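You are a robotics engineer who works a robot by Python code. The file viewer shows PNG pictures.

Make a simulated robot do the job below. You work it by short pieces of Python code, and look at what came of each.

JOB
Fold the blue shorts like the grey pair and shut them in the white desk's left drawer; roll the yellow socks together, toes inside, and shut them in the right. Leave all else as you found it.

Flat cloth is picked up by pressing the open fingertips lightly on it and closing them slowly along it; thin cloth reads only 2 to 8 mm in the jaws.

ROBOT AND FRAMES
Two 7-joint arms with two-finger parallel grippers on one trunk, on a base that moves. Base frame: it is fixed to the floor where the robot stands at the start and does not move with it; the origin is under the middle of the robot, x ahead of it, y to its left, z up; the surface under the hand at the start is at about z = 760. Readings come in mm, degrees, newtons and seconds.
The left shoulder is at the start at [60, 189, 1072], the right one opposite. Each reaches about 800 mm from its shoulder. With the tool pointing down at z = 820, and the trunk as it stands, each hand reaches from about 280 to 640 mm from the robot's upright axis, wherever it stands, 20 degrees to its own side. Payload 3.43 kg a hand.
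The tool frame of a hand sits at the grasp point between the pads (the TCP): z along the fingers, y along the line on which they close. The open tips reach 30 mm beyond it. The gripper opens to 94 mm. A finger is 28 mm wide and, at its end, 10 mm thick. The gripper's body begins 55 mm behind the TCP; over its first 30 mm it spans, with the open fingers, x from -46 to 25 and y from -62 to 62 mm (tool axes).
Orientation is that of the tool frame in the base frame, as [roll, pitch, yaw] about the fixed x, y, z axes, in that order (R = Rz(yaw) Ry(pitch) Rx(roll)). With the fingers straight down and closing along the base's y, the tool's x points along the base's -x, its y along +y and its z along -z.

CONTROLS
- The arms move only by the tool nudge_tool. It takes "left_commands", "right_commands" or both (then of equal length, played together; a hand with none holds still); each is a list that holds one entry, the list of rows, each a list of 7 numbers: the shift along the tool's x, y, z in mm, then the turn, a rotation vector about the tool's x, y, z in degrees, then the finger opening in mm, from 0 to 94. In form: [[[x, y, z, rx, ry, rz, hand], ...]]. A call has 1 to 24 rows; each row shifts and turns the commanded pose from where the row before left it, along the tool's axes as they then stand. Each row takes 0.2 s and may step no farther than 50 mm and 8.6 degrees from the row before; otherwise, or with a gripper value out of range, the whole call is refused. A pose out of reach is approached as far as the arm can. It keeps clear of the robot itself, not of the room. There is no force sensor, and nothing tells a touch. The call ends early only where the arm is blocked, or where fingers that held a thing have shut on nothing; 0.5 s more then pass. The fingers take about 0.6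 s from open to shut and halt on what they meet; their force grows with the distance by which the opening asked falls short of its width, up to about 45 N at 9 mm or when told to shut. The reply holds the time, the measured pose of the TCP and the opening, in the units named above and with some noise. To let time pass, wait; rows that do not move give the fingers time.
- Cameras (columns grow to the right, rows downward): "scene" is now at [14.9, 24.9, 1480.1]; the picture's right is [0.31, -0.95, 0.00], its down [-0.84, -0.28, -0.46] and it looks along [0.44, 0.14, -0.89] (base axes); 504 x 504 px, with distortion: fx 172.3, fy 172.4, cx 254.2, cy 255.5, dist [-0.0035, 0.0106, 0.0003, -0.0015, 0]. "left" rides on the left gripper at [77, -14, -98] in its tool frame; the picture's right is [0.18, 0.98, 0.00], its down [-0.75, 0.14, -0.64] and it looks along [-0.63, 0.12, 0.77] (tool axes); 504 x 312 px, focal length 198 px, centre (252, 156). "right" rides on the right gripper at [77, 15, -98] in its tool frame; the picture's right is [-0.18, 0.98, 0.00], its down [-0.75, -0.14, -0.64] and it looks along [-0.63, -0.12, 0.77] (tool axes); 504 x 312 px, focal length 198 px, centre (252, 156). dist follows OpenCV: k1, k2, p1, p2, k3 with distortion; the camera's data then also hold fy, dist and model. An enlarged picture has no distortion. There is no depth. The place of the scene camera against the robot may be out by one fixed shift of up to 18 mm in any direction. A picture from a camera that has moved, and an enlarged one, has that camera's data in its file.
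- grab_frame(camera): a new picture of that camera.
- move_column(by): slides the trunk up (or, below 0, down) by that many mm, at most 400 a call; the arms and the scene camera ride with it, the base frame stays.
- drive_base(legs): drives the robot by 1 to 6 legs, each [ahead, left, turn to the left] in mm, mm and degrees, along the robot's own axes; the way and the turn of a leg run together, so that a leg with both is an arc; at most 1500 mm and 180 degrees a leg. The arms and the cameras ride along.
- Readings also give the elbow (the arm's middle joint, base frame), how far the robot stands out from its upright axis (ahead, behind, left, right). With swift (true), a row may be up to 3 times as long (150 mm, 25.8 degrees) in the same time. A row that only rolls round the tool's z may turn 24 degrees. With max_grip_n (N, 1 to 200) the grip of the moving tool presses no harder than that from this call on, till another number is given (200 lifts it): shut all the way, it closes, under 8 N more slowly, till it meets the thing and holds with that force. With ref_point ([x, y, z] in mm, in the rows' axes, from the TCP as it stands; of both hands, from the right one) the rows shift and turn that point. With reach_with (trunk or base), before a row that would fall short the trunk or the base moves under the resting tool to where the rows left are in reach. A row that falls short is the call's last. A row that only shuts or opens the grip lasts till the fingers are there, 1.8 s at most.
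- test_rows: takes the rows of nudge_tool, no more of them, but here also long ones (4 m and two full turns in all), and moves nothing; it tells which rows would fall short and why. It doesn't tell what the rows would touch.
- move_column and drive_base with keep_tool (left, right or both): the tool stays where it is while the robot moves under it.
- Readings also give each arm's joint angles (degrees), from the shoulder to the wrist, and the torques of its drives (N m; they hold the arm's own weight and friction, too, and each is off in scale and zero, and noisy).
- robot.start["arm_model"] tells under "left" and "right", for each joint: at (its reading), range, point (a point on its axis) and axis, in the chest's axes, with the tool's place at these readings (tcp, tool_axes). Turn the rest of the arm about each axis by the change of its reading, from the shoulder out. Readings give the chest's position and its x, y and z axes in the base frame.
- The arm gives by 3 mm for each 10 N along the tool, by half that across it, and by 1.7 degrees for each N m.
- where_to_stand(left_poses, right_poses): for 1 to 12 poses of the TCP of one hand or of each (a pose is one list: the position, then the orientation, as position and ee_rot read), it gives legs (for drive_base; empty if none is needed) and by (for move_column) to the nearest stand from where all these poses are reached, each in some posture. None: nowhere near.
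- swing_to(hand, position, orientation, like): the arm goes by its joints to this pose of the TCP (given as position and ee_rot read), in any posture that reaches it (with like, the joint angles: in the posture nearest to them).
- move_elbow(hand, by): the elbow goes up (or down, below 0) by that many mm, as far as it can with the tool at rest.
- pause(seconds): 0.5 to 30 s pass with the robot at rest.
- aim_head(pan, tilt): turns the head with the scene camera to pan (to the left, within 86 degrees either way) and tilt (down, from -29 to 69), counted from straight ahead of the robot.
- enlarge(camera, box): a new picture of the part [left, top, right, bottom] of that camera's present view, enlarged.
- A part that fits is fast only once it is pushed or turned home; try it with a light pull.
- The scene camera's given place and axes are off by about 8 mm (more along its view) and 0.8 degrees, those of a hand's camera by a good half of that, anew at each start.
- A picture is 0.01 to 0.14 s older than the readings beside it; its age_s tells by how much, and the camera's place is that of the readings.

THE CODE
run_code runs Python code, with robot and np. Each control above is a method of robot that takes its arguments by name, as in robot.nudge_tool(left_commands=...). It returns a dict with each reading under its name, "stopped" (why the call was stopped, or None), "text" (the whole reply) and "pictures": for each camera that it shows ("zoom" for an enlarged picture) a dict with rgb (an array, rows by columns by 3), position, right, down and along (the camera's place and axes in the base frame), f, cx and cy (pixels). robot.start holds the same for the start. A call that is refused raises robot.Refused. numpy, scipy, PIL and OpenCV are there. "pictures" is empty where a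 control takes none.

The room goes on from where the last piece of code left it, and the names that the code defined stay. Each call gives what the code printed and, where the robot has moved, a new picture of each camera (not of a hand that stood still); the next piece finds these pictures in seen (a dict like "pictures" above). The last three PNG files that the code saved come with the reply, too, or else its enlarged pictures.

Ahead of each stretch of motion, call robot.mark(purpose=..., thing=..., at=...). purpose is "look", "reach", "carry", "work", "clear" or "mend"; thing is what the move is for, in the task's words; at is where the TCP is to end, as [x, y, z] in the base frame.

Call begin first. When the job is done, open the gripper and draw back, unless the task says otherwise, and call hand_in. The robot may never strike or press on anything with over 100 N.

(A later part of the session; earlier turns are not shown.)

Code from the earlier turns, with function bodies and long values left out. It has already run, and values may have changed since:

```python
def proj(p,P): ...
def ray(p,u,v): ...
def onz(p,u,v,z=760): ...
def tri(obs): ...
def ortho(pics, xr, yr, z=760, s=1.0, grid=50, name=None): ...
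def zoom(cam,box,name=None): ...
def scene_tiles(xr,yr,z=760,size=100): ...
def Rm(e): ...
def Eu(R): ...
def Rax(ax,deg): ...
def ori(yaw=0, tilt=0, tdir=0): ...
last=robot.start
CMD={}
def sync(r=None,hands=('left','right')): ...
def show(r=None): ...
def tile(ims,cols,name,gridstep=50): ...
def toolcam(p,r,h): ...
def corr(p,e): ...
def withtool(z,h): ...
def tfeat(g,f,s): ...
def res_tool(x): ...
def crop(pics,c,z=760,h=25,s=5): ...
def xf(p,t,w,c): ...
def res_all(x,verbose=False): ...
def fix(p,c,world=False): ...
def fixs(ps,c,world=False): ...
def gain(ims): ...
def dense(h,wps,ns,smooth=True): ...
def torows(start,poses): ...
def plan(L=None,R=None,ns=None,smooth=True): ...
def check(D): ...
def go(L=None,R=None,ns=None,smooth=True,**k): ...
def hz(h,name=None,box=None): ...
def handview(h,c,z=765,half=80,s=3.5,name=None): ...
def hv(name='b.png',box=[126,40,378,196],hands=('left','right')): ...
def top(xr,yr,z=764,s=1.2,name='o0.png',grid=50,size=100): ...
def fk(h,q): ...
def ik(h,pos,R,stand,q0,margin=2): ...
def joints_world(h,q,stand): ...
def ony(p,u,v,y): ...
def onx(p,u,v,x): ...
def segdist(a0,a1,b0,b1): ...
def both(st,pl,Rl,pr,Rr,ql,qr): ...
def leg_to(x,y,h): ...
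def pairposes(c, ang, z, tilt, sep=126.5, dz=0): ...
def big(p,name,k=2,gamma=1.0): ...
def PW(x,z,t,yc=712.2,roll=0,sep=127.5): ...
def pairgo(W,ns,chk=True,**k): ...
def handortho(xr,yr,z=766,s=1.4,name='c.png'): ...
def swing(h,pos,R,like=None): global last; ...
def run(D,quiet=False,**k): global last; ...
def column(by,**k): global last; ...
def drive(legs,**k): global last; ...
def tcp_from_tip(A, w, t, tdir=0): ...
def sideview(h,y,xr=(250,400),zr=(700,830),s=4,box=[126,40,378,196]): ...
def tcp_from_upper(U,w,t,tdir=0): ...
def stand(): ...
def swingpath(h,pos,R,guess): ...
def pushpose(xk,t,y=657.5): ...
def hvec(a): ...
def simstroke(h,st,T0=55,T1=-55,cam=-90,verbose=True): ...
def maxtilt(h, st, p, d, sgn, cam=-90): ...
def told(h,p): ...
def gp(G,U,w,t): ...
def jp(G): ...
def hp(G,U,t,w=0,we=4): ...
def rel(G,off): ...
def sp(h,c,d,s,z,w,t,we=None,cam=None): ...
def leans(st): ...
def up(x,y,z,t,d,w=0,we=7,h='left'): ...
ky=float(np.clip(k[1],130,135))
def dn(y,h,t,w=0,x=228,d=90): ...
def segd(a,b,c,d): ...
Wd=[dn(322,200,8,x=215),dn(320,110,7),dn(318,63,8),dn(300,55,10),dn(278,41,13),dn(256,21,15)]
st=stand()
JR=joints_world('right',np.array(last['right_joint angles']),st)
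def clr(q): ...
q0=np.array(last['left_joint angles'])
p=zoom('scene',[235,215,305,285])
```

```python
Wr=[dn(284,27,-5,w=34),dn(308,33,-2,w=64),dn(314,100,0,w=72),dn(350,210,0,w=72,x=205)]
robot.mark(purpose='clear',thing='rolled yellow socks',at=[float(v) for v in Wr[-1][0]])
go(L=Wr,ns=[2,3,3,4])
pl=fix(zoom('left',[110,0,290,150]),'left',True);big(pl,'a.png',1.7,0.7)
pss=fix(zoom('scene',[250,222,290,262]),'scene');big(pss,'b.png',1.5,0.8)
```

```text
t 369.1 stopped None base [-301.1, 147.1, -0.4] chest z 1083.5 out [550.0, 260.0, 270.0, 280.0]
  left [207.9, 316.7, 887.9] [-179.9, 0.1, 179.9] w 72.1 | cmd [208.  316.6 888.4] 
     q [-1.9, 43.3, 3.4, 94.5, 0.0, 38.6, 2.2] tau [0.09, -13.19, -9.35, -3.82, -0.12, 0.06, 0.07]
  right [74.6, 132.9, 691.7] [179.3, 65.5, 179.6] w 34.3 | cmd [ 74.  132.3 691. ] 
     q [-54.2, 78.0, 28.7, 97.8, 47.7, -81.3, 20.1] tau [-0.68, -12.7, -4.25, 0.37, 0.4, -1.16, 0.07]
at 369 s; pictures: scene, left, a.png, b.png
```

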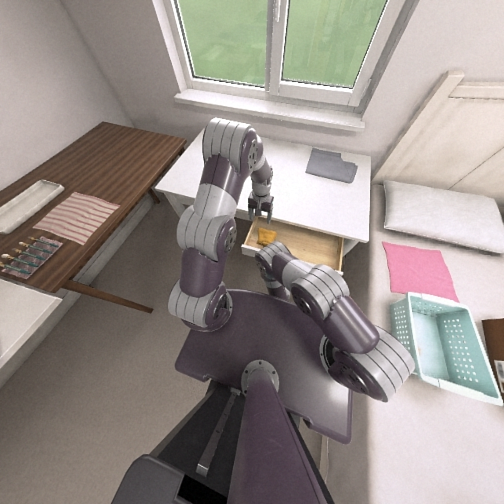

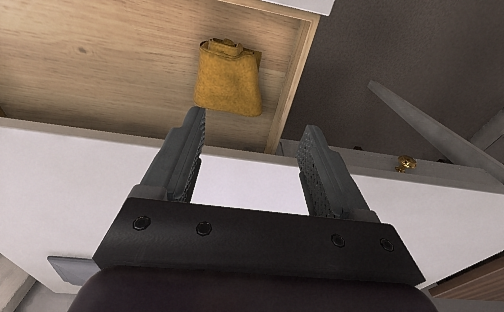

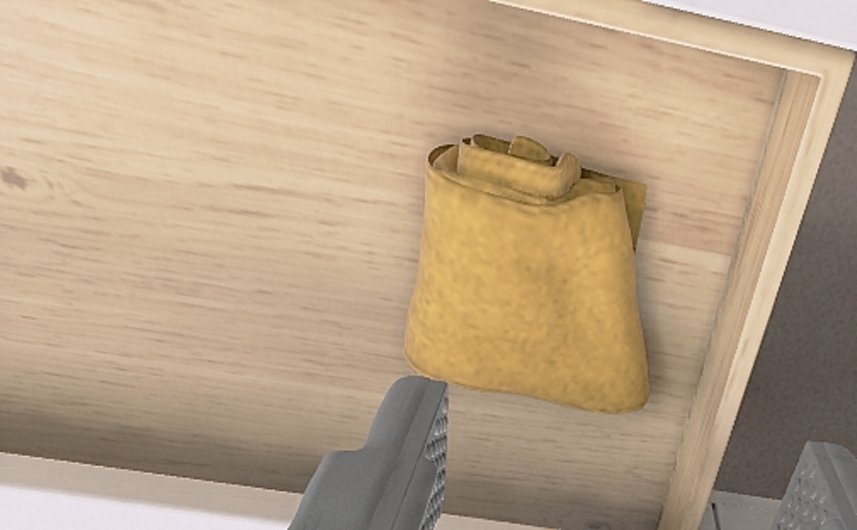

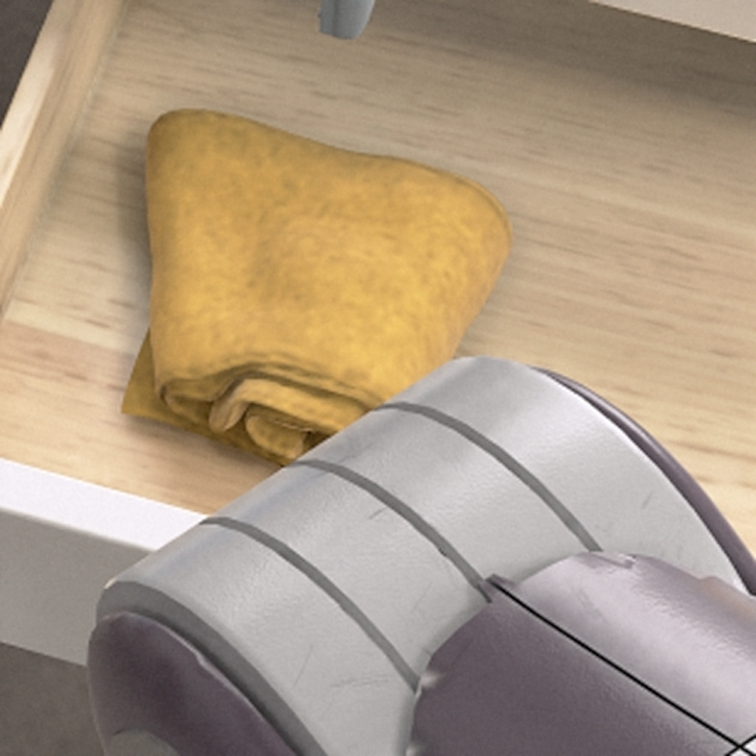

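```python
ortho([pl],(140,320),(180,380),z=672,s=3.5,grid=20,name='a.png')
for a,b in (((543,205),(245,372)),((570,153),(222,428)),((646,184),(122,412))):
    print(tri([(pl,a[0]/1.7,a[1]/1.7),(pss,b[0]/1.5,b[1]/1.5)]))
p=zoom('left',[192,28,272,78]);big(p,'b.png',1.8,0.6)
```

```text
(array([197.13, 287.94, 691.82]), [np.float64(3.4771122151117204), np.float64(3.4771122151118443)])
(array([181.22, 292.8 , 682.04]), [np.float64(0.41061847082593184), np.float64(0.41061847082596487)])
(array([191.55, 325.84, 657.68]), [np.float64(0.6572326682237011), np.float64(0.65723266822351)])
at 369 s; pictures: a.png, b.png
```

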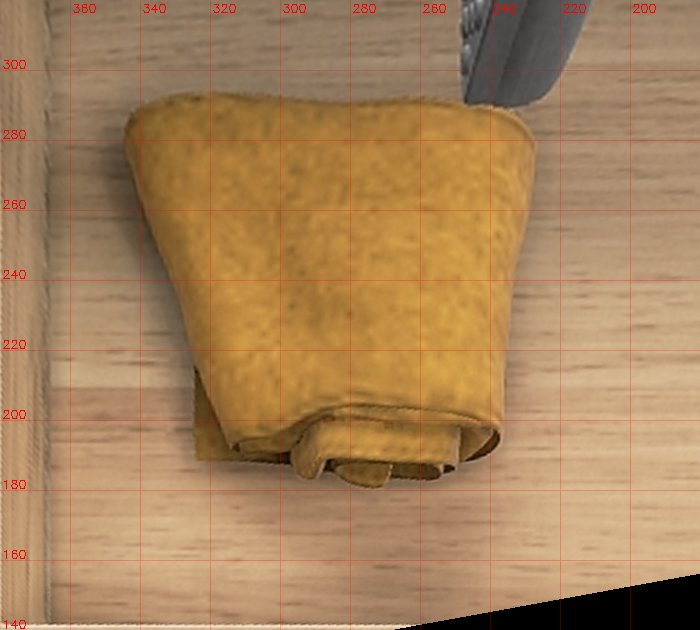

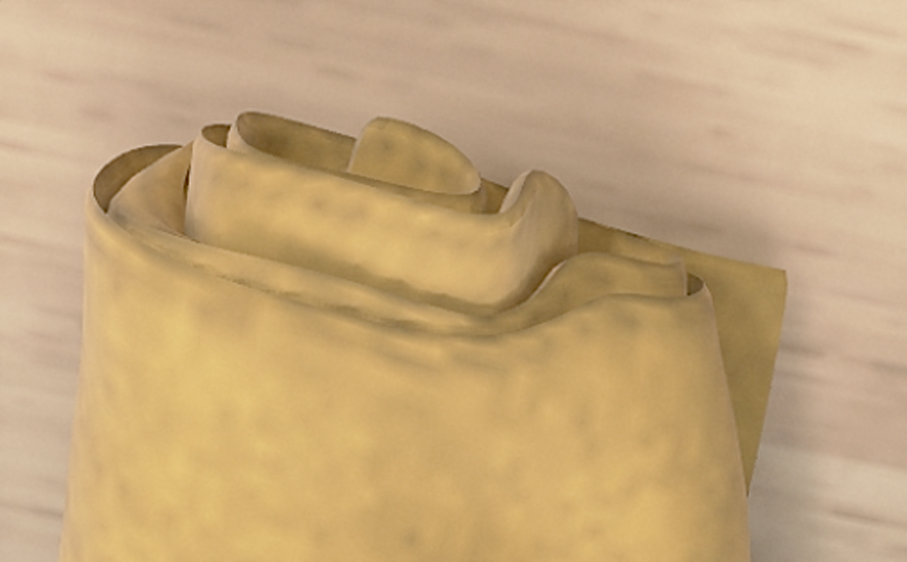

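```python
robot.mark(purpose='work',thing="white desk's right drawer",at=[315,ky,691])
go(R=[([88,ky,691],None,0),([298,ky,691],None,0),([315.5,ky,691],None,0)],ns=[2,8,3],max_grip_n=25)
p=zoom('right',[126,40,378,196]);big(p,'a.png',1.4,0.7)
```

```text
t 371.9 stopped None base [-301.1, 147.1, -0.4] chest z 1083.5 out [650.0, 260.0, 270.0, 280.0]
  left [207.5, 316.2, 888.0] [180.0, 0.0, 179.9] w 72.1 | cmd [208.  316.6 888.4] 
     q [-1.9, 43.1, 3.4, 94.7, -0.1, 38.6, 2.3] tau [0.06, -13.09, -9.5, -3.98, 0.01, 0.1, -0.01]
  right [314.5, 132.0, 691.7] [-178.9, 65.5, -178.7] w 34.3 | cmd [315.5 132.3 691. ] 
     q [-25.9, 87.7, 10.5, 68.4, 29.1, -53.7, -7.6] tau [-0.98, -20.82, -12.17, -6.01, -0.7, -2.18, 0.33]
at 372 s; pictures: scene, right, a.png
```

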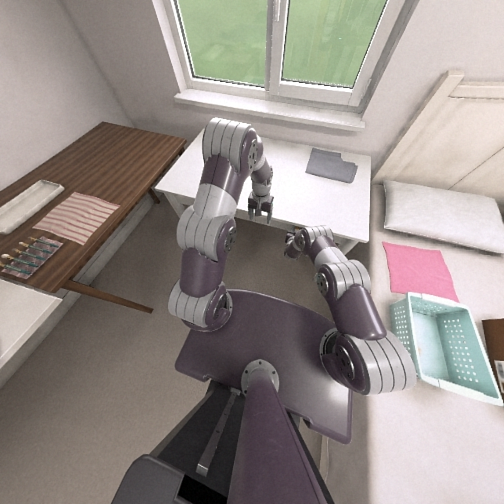

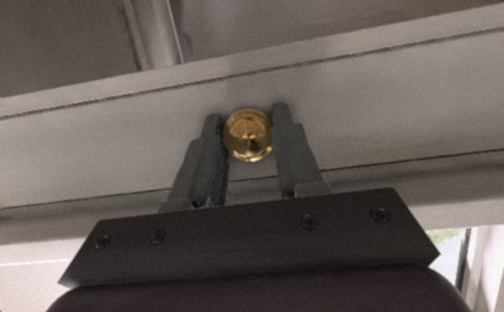

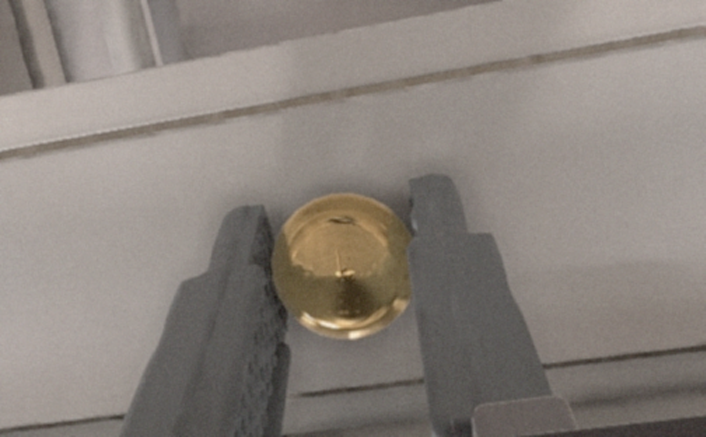

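```python
robot.mark(purpose='clear',thing="white desk's right drawer",at=[190,110,730])
go(R=[([314.5,ky,691],None,56),([275,ky,698],None,60),([190,110,730],None,60)],ns=[2,2,3])
pk3=fix(zoom('scene',[262,195,332,265]),'scene');big(pk3,'a.png',1.5,1)
pr=zoom('right',[0,0,504,200]);big(pr,'b.png',2,0.7)
pl=zoom('left',[0,60,504,260]);big(pl,'c.png',2,0.7)
```

```text
t 374.0 stopped None base [-301.1, 147.1, -0.4] chest z 1083.5 out [550.0, 260.0, 270.0, 280.0]
  left [207.8, 316.5, 887.6] [-180.0, -0.1, 179.9] w 72.1 | cmd [208.  316.6 888.4] 
     q [-1.9, 43.4, 3.4, 94.4, -0.1, 38.8, 2.3] tau [-0.45, -13.53, -9.35, -3.72, -0.04, 0.03, 0.06]
  right [190.4, 111.0, 732.0] [178.5, 65.3, 179.1] w 60.2 | cmd [190. 110. 730.] 
     q [-32.3, 69.2, 26.2, 95.3, 29.3, -74.6, 6.4] tau [-0.28, -13.49, -6.38, -1.42, 0.12, -1.28, 0.04]
at 374 s; pictures: scene, right, a.png, b.png, c.png
```

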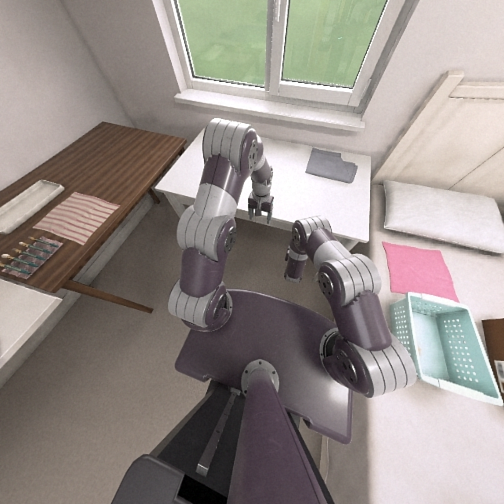

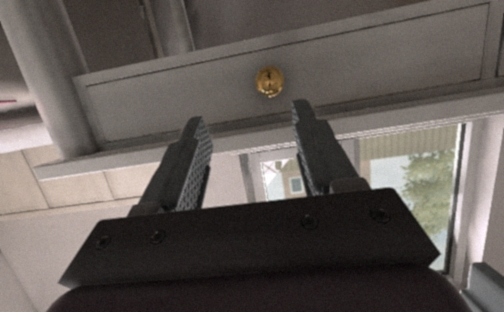

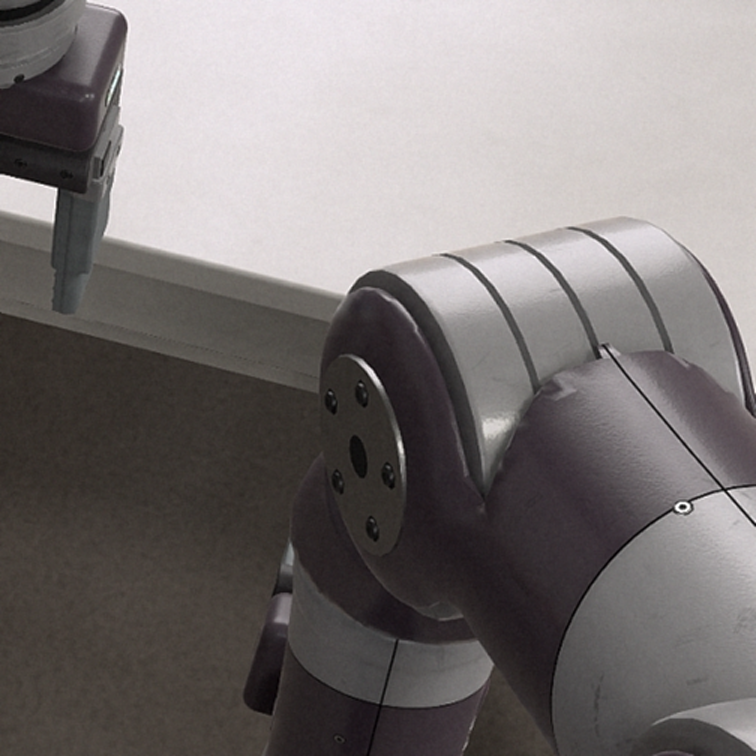

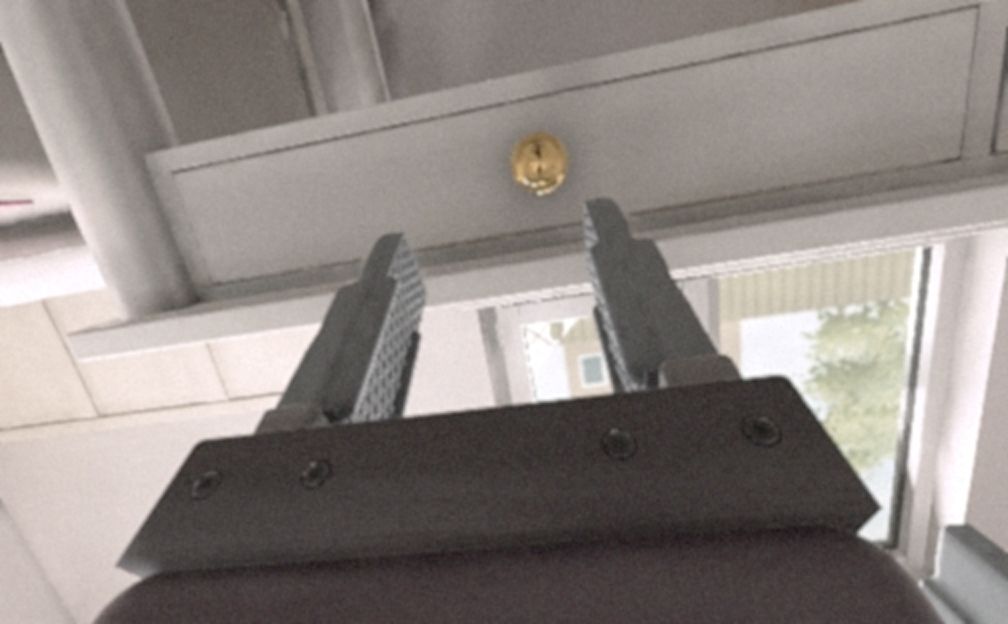

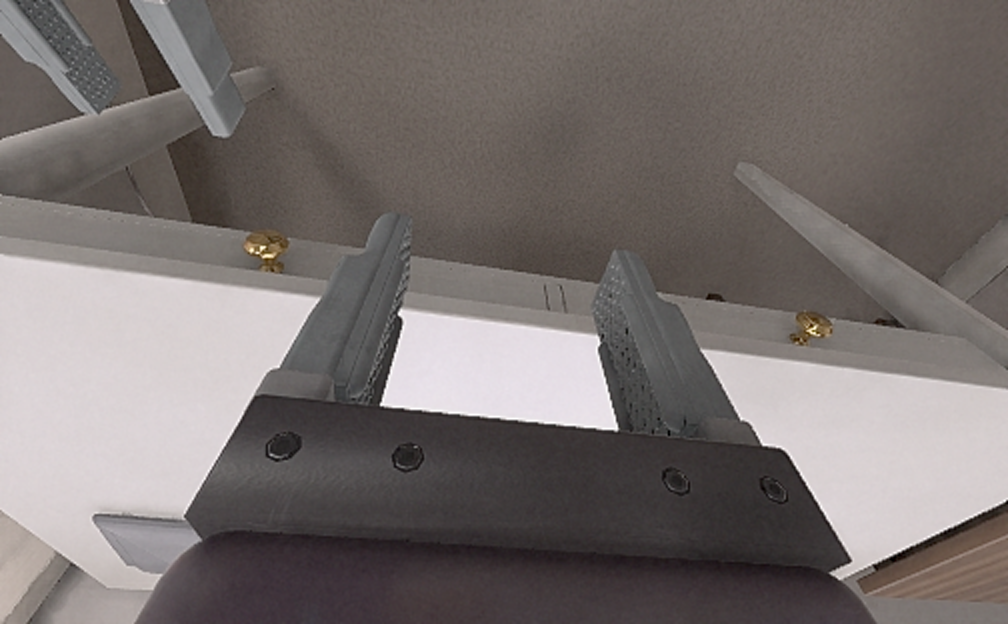

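```python
plf=fix(pl,'left',True)
print(onz(plf,266/2,245/2,685),onz(plf,814/2,325/2,685))
top((600,1030),(-240,280),z=765,s=1.4,name='a.png')
```

```text
[332.05 129.17 685.  ] [331.67 656.42 685.  ]
at 374 s; pictures: a.png
```

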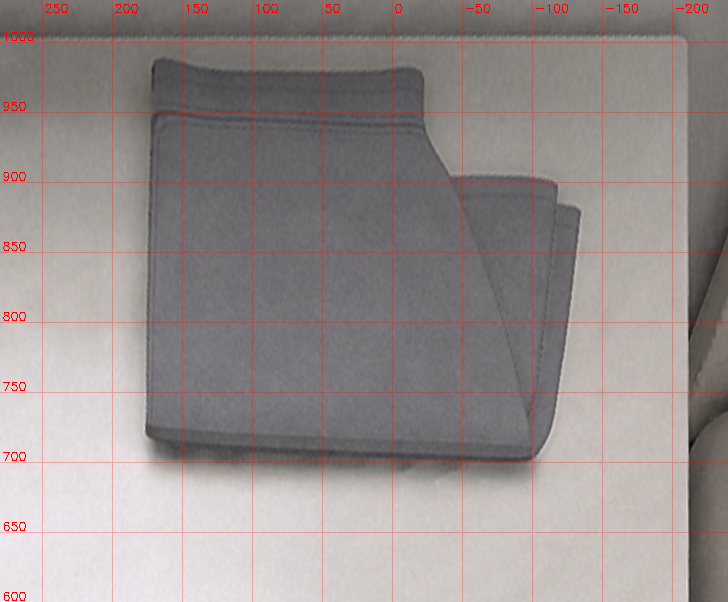

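Request:
hand_in()

```text
Handed in.
```

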